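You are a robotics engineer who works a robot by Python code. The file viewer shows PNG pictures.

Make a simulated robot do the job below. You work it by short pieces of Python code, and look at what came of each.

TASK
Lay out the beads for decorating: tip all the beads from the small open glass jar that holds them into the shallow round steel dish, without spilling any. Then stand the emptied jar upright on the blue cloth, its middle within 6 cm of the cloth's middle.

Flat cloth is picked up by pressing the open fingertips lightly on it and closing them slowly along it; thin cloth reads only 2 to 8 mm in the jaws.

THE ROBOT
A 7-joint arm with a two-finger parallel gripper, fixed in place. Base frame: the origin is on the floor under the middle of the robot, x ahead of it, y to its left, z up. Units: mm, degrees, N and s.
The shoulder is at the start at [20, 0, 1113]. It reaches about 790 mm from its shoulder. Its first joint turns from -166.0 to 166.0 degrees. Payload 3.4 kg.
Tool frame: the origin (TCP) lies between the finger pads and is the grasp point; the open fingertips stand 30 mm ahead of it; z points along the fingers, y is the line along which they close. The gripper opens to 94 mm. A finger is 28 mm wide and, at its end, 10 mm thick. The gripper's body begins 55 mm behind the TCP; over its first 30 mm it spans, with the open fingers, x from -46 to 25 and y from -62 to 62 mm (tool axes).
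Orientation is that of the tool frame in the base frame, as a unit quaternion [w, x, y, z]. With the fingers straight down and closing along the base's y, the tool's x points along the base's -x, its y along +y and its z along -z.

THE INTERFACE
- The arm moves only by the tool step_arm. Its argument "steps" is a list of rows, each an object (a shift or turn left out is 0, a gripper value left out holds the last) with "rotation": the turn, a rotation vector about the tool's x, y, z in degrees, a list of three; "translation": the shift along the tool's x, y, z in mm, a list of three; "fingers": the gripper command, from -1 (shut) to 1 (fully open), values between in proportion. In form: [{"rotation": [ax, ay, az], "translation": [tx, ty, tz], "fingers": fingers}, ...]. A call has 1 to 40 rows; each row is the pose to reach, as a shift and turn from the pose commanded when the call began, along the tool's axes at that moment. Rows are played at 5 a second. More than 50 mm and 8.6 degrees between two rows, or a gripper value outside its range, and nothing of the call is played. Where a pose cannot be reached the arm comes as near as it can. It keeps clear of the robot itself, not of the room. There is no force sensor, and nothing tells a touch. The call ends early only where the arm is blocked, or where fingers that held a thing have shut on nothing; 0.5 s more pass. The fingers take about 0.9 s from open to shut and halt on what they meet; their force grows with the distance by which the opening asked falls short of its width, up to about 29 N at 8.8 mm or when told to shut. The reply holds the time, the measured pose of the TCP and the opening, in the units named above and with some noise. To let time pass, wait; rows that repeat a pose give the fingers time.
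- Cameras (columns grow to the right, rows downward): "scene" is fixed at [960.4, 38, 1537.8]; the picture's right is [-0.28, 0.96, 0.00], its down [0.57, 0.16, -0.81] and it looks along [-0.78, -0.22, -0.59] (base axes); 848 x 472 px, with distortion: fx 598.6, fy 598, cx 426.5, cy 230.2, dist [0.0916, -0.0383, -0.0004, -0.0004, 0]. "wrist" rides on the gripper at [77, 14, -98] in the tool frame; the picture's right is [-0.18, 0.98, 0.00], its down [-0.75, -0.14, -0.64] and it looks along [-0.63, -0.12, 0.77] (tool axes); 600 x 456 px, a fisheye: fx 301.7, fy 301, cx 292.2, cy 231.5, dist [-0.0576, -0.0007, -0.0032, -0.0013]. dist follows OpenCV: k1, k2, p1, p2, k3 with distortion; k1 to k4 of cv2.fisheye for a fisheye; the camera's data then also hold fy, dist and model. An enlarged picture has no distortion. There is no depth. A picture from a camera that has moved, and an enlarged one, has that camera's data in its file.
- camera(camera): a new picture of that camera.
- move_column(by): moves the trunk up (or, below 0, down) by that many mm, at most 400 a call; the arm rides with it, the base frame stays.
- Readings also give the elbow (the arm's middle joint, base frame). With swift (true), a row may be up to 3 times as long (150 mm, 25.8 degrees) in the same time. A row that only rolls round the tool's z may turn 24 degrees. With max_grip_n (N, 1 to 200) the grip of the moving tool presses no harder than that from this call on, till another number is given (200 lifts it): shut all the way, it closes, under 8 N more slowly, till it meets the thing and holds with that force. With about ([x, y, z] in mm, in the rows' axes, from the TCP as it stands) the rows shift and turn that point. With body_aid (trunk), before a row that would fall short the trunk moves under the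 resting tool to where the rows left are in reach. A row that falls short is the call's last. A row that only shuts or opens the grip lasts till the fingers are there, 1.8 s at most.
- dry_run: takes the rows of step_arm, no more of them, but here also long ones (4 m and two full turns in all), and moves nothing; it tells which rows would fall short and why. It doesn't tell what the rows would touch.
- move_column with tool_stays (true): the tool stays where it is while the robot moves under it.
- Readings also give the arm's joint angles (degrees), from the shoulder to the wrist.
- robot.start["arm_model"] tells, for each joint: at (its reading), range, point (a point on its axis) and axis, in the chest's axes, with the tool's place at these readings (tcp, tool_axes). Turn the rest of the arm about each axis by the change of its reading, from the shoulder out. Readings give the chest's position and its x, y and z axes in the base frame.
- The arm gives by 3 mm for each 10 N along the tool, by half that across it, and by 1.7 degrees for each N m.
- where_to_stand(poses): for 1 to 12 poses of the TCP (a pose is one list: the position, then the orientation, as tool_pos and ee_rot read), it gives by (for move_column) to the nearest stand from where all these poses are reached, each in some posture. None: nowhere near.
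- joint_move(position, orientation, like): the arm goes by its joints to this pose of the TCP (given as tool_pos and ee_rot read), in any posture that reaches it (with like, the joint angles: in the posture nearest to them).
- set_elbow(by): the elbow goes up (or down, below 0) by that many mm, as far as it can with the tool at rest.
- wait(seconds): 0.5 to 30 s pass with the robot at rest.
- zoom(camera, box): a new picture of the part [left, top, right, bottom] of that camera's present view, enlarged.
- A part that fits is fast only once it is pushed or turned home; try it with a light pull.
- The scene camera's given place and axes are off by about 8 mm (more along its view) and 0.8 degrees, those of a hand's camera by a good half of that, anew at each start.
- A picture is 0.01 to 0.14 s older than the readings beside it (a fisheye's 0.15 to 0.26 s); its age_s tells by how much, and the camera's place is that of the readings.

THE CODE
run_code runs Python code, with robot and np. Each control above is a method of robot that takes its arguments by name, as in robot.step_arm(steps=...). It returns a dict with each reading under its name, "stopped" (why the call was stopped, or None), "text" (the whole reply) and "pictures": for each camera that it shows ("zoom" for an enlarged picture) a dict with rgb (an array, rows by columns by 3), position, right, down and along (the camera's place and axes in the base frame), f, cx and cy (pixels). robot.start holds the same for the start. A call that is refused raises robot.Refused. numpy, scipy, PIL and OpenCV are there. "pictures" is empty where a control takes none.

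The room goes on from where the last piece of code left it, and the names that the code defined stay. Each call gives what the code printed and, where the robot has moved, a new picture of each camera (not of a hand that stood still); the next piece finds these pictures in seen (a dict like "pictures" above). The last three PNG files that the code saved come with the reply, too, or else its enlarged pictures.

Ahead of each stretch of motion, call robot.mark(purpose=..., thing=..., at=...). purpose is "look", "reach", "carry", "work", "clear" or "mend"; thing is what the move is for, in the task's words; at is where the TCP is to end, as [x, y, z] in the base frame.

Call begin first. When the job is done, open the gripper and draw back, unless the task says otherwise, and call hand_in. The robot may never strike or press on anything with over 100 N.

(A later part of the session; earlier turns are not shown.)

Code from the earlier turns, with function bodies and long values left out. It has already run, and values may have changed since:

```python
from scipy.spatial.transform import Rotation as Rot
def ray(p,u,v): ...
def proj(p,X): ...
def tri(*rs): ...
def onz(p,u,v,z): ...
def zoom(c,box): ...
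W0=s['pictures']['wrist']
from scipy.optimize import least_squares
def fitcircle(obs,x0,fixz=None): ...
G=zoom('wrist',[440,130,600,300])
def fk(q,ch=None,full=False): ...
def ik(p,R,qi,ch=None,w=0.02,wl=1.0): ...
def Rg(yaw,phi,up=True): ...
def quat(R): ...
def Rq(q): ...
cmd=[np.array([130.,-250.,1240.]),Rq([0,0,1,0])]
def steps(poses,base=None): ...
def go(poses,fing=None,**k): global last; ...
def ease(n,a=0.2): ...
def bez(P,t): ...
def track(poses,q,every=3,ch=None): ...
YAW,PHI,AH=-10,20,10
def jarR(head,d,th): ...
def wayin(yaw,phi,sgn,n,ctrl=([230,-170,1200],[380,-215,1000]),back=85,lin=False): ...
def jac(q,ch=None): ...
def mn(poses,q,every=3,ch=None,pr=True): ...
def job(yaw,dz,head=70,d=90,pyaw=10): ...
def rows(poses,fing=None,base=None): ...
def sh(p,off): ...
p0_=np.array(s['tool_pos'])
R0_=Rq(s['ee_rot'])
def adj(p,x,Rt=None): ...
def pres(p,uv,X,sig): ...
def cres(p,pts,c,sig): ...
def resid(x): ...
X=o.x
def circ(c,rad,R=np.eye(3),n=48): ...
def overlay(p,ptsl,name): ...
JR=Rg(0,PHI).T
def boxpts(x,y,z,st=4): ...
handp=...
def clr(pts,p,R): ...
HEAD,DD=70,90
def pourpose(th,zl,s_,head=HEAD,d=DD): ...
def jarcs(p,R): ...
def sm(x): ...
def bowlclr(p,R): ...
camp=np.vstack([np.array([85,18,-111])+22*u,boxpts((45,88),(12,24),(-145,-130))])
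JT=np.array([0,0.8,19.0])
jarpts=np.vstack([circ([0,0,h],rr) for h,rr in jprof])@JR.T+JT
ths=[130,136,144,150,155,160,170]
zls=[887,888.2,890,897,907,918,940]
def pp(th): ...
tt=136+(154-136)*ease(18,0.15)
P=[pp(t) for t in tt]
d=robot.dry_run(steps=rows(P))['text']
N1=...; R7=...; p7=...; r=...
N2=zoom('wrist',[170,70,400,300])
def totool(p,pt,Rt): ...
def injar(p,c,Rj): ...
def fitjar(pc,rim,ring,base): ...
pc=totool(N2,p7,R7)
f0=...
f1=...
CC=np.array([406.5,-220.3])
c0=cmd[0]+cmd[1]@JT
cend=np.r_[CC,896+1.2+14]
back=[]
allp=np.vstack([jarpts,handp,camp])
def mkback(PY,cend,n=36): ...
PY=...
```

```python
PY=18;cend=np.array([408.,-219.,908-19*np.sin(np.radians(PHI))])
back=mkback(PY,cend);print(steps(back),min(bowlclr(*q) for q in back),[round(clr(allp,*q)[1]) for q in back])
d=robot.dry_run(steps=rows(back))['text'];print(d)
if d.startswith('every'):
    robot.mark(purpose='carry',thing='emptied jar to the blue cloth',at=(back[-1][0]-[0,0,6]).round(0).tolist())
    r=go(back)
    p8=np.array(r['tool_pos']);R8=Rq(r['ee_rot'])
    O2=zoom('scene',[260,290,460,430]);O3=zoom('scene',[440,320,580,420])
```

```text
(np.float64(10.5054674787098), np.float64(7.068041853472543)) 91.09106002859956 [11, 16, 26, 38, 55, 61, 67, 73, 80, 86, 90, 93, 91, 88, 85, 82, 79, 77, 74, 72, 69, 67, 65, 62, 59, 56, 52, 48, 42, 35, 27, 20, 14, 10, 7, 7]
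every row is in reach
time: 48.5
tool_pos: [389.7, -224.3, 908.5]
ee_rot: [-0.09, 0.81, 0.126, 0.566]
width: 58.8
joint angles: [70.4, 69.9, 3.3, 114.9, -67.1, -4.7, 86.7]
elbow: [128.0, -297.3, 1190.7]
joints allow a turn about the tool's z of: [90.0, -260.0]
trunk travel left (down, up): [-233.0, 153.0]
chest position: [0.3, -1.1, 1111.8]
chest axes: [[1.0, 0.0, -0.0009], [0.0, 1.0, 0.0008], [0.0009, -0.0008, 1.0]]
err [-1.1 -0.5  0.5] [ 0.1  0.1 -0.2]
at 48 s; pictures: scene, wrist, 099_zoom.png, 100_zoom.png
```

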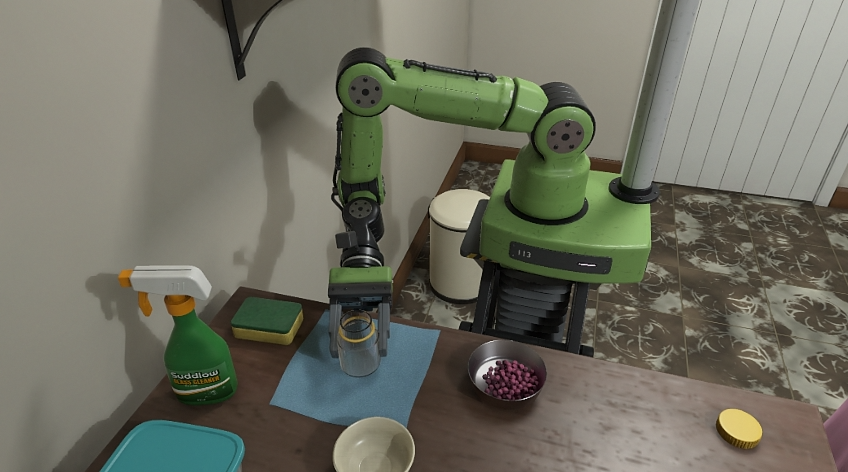

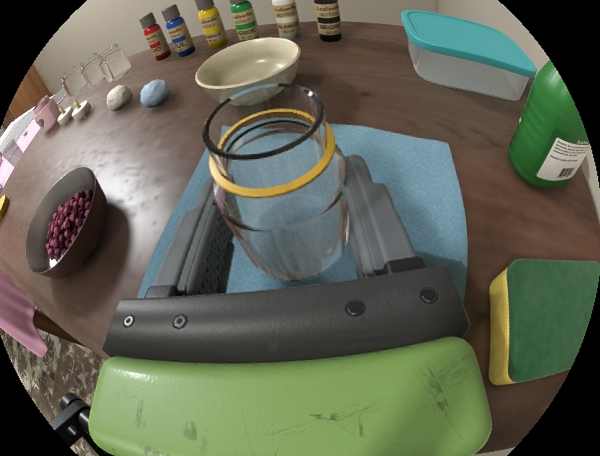

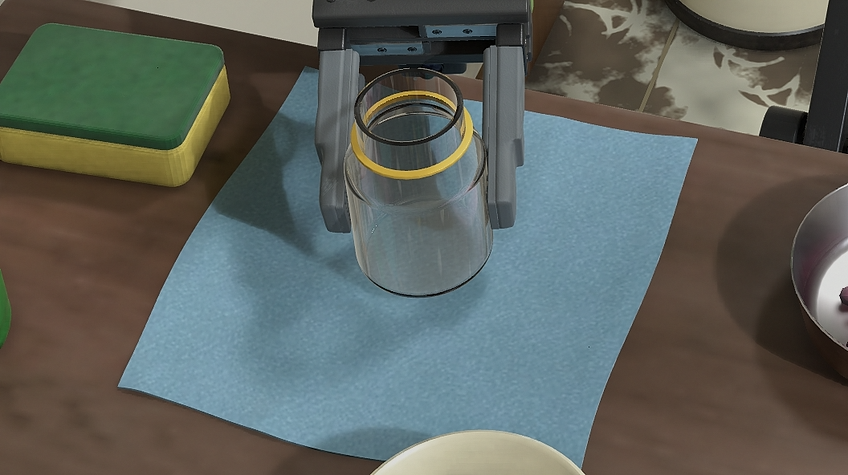

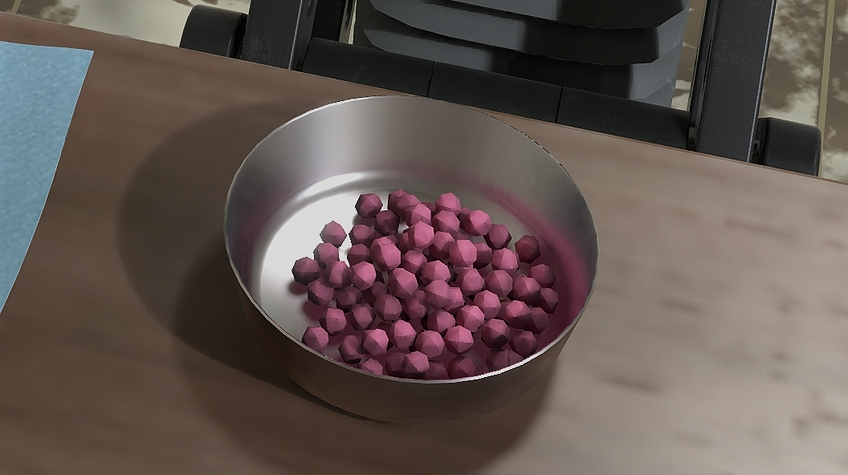

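```python
Rp=cmd[1].copy();pa=cmd[0].copy();pb=pa.copy();pb[2]=901.0
r=go([(pa+(pb-pa)*t,Rp) for t in (0.35,0.7,0.9,1)])
hv=np.array([np.cos(np.radians(PY)),np.sin(np.radians(PY)),0])
pend=pb-40*hv+[0,15,115]
robot.mark(purpose='clear',thing='emptied jar on the blue cloth',at=pend.round(0).tolist())
r=go([(pb,Rp)],1.0)
ret=[(bez([pb,pb-35*hv+[0,0,25],pend],t),Rg(PY,PHI+6*t)) for t in ease(9,0.35)]
q=np.array(r['joint angles'])
for p_,R_ in ret[::2]:
    q,e=ik(p_,R_,q,w=0.05);print(q.round(0),fk(q,full=True)[2][3].round(0))
print(robot.dry_run(steps=rows(ret))['text'])
W=robot.camera(camera='scene')['pictures']['scene']
print('shelf edge from earlier view',tri(ray(adj(G,X,R0_),0,437),ray(adj(G,X,R0_),0,437)) if False else '')
```

```text
time: 49.4
tool_pos: [389.5, -224.9, 902.6]
ee_rot: [-0.088, 0.809, 0.126, 0.567]
width: 58.8
joint angles: [70.5, 71.1, 3.3, 114.2, -67.3, -4.7, 86.0]
elbow: [128.4, -297.1, 1187.5]
joints allow a turn about the tool's z of: [90.0, -260.0]
trunk travel left (down, up): [-233.0, 153.0]
chest position: [0.3, -1.1, 1111.9]
chest axes: [[1.0, 0.0, -0.0009], [0.0, 1.0, 0.0007], [0.0009, -0.0007, 1.0]]
err [-1.3 -1.1  1.6] [-0.  -0.1 -0.3]
time: 50.1
tool_pos: [389.7, -224.9, 900.3]
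ee_rot: [-0.089, 0.809, 0.126, 0.567]
width: 93.9
joint angles: [70.4, 71.3, 3.3, 114.1, -67.2, -4.8, 86.0]
elbow: [127.3, -296.9, 1184.6]
joints allow a turn about the tool's z of: [90.0, -260.0]
trunk travel left (down, up): [-233.0, 153.0]
chest position: [0.3, -1.1, 1111.8]
chest axes: [[1.0, 0.0, -0.0009], [0.0, 1.0, 0.0007], [0.0009, -0.0007, 1.0]]
err [-1.1 -1.1 -0.7] [ 0.1 -0.  -0.2]
[ 72.  71.   5. 114. -65.  -4.  86.] [ 121. -299. 1184.]
[ 74.  68.   6. 117. -63.  -2.  86.] [ 109. -297. 1205.]
[ 76.  59.   6. 122. -61.  -0.  88.] [  96. -284. 1248.]
[ 76.  49.   6. 127. -60.   2.  93.] [  87. -257. 1297.]
[ 76.  45.   6. 128. -60.   3.  96.] [  84. -244. 1316.]
every row is in reach
shelf edge from earlier view
at 50 s; pictures: scene, wrist
```

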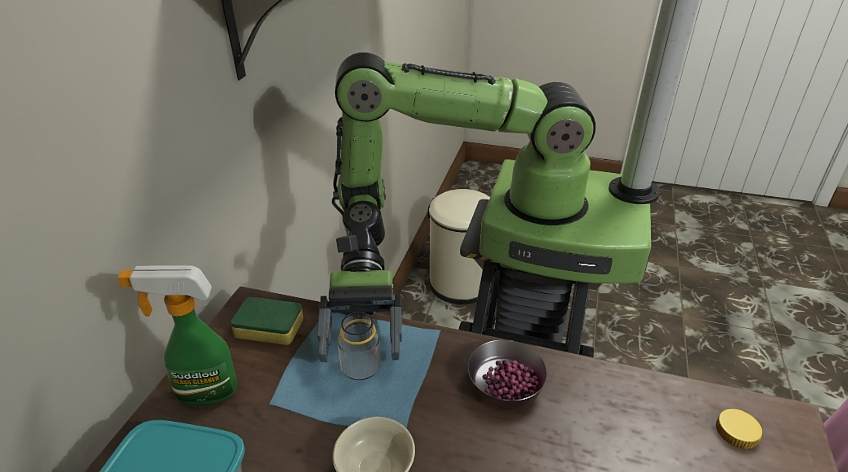

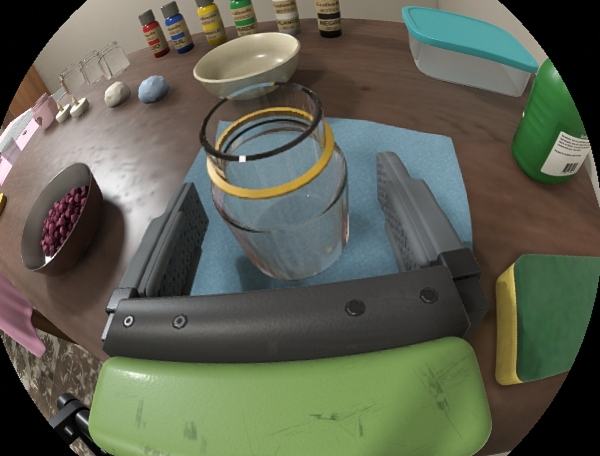

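```python
W7=dict(W0);W7['position']=p7+R7@(R0_.T@(W0['position']-p0_))
for k in('right','down','along'):W7[k]=R7@R0_.T@W0[k]
W7=adj(W7,X,R7)
print([onz(W7,*uv,1335) for uv in [(52,397),(95,385),(60,348),(105,323)]])
pend=pb-25*hv+[0,45,115]
ret=[(bez([pb,pb-30*hv+[0,0,20],pb-38*hv+[0,5,85],pend],t),Rg(PY,PHI+8*t*t)) for t in ease(10,0.35)]
q=np.array(r['joint angles'])
jc=np.array(r['tool_pos'])+Rp@JT
openp=np.vstack([boxpts((-16,16),(45,64),(-55,30)),boxpts((-16,16),(-64,-45),(-55,30)),boxpts((-46,25),(-62,62),(-85,-55))])
for p_,R_ in ret:
    w=openp@R_.T+p_;c=np.hypot(np.maximum(0,np.hypot(*(w[:,:2]-jc[:2]).T)-30),np.maximum(0,w[:,2]-950)).min()
    q,e=ik(p_,R_,q,w=0.05);print(q.round(0),fk(q,full=True)[2][3].round(0),round(c))
print(robot.dry_run(steps=rows(ret))['text'])
```

```text
[array([-475.4, -298.4, 1335. ]), array([-225.6, -305.1, 1335. ]), array([-489. , -519.6, 1335. ]), array([-226.9, -544.6, 1335. ])]
[ 72.  71.   6. 114. -65.  -4.  86.] [ 121. -299. 1183.] 13
[ 74.  71.   7. 115. -63.  -3.  85.] [ 112. -301. 1188.] 13
[ 76.  69.   8. 117. -62.  -2.  85.] [ 102. -301. 1199.] 13
[ 77.  65.   8. 120. -61.  -1.  86.] [  94. -296. 1219.] 11
[ 78.  60.   9. 123. -60.  -0.  87.] [  89. -288. 1243.] 8
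[ 77.  55.   9. 126. -59.  -0.  89.] [  88. -275. 1269.] 6
[ 76.  50.   9. 129. -58.  -1.  92.] [  90. -258. 1296.] 18
[ 74.  46.   9. 132. -57.  -2.  94.] [  94. -243. 1314.] 30
[ 73.  43.   9. 133. -55.  -3.  96.] [  96. -233. 1324.] 36
[ 73.  43.  10. 133. -55.  -3.  97.] [  97. -230. 1327.] 38
every row is in reach
at 50 s; pictures: scene, wrist
```

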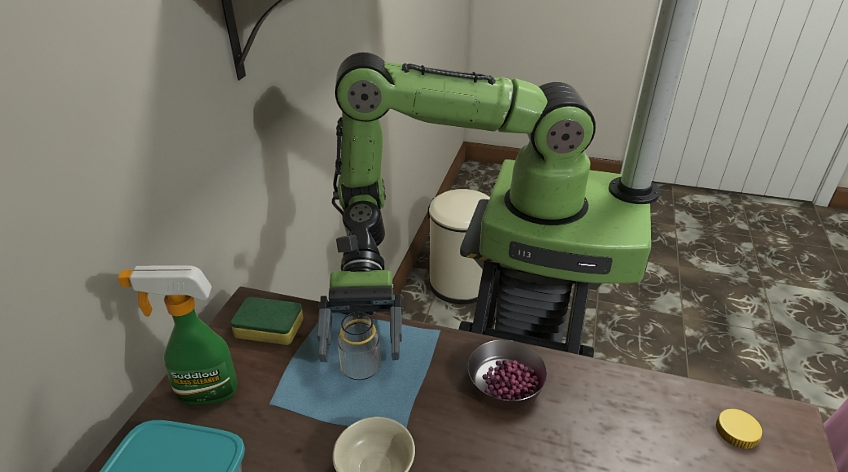

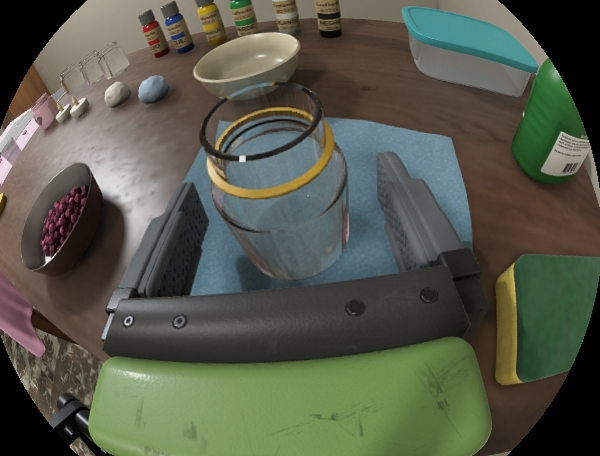

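```python
pend=pb-100*Rp[:,2]+[0,0,6]
ret=[(pb+(pend-pb)*t,Rp) for t in ease(8,0.35)]
q=np.array(r['joint angles']);zmax=0
for p_,R_ in ret:
    q,e=ik(p_,R_,q,w=0.05);pts=fk(q,full=True)[2];zmax=max(zmax,pts[3][2]);print(q.round(0),pts[3].round(0),pts[4].round(0))
d=robot.dry_run(steps=rows(ret))['text'];print(d)
if d.startswith('every') and zmax<1240:
    robot.mark(purpose='clear',thing='emptied jar on the blue cloth',at=pend.round(0).tolist())
    r=go(ret)
    p9=np.array(r['tool_pos']);R9=Rq(r['ee_rot'])
    O2=zoom('scene',[260,290,460,430]);O3=zoom('scene',[400,250,848,472]);O4=zoom('wrist',[40,40,300,290])
```

```text
[ 72.  71.   6. 114. -65.  -4.  86.] [ 120. -299. 1183.] [ 142. -310.  997.]
[ 75.  71.   7. 115. -64.  -2.  85.] [ 107. -302. 1187.] [ 132. -311. 1001.]
[ 78.  69.   7. 117. -63.   0.  83.] [  91. -305. 1195.] [ 116. -313. 1008.]
[ 81.  68.   7. 118. -62.   3.  82.] [  73. -306. 1203.] [  98. -315. 1016.]
[ 84.  66.   8. 120. -62.   6.  81.] [  55. -306. 1211.] [  80. -317. 1024.]
[ 87.  65.   8. 121. -62.   9.  81.] [  40. -305. 1218.] [  64. -319. 1032.]
[ 89.  64.   8. 121. -61.  10.  81.] [  30. -304. 1222.] [  55. -320. 1036.]
[ 90.  64.   9. 121. -61.  11.  80.] [  26. -304. 1223.] [  52. -320. 1037.]
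every row is in reach
time: 52.6
tool_pos: [300.5, -253.5, 940.4]
ee_rot: [-0.089, 0.809, 0.126, 0.567]
width: 93.9
joint angles: [85.0, 63.6, 0.5, 121.3, -68.3, 10.0, 81.0]
elbow: [46.3, -300.2, 1226.7]
joints allow a turn about the tool's z of: [90.0, -250.0]
trunk travel left (down, up): [-233.0, 153.0]
chest position: [-0.2, -1.2, 1111.8]
chest axes: [[1.0, 0.0, -0.0005], [0.0, 1.0, 0.0008], [0.0005, -0.0008, 1.0]]
err [-0.9 -0.7 -0.8] [ 0.1 -0.  -0.2]
at 53 s; pictures: scene, wrist, 111_zoom.png, 112_zoom.png, 113_zoom.png
```

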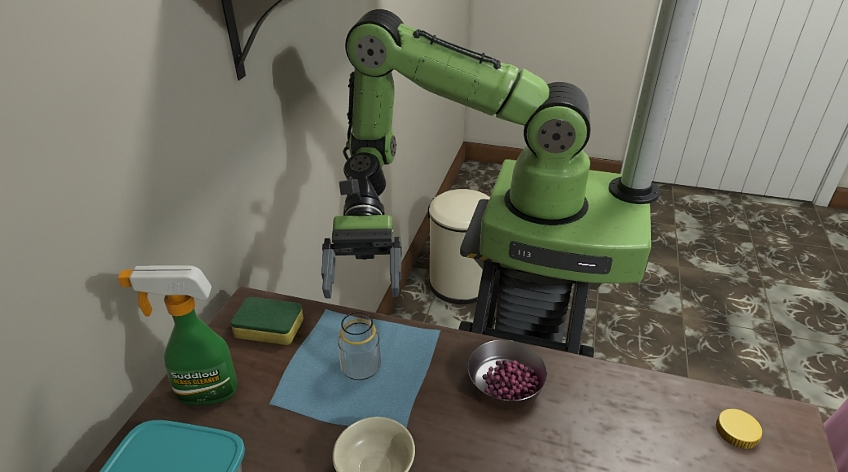

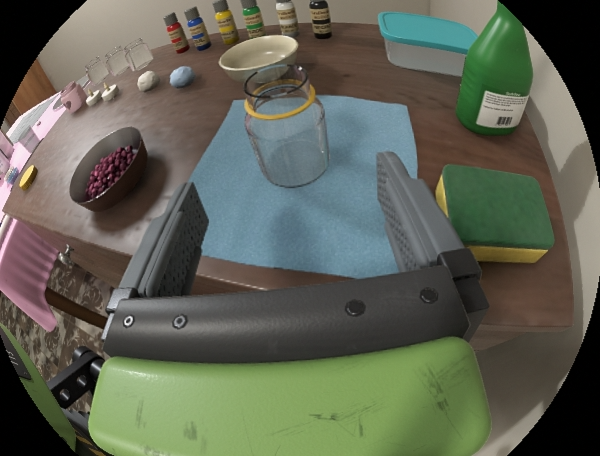

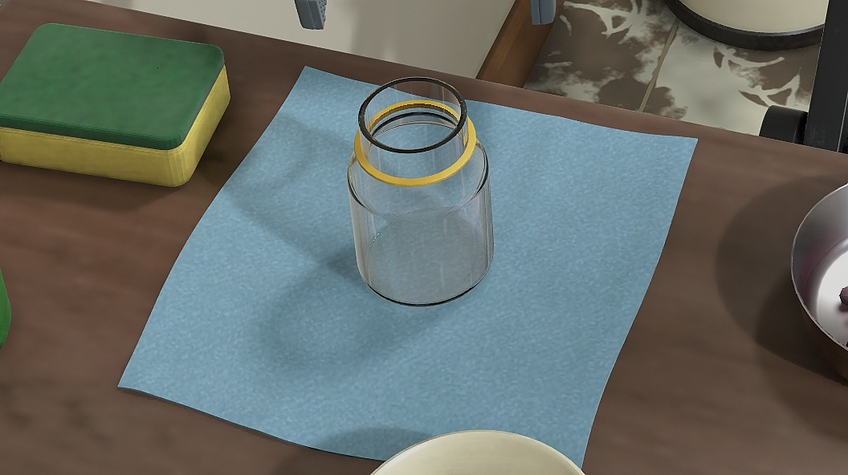

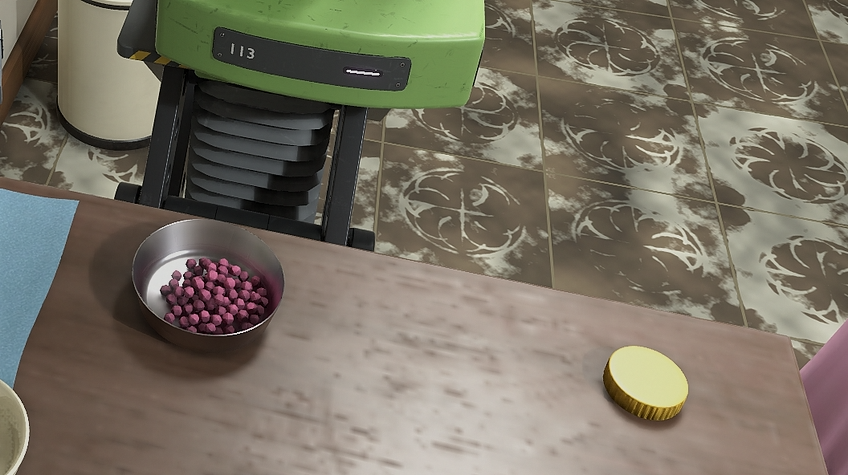

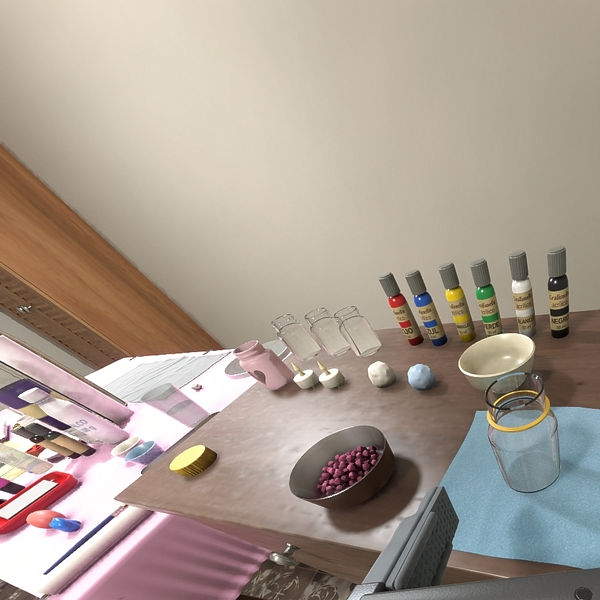

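```python
Oa=adj(O2,X)
cj=fitcircle([(Oa,[(358,115),(375,89),(412,77),(450,87),(468,115),(450,143),(412,153),(375,143)])],[407,-220,949,22],949.5)[0]
mid=(onz(Oa,697,139,861.3)+onz(Oa,118,386,861.3))/2
print(cj,mid,CC,np.linalg.norm(cj[:2]-mid[:2]))
```

```text
[ 408.2 -219.4 -107.    22.4] [ 405.7 -221.   861.3] [ 406.5 -220.3] 2.968164415931115
at 53 s; pictures: none, as the robot has not moved
```

Request:
hand_in()

```text
Handed in.
```

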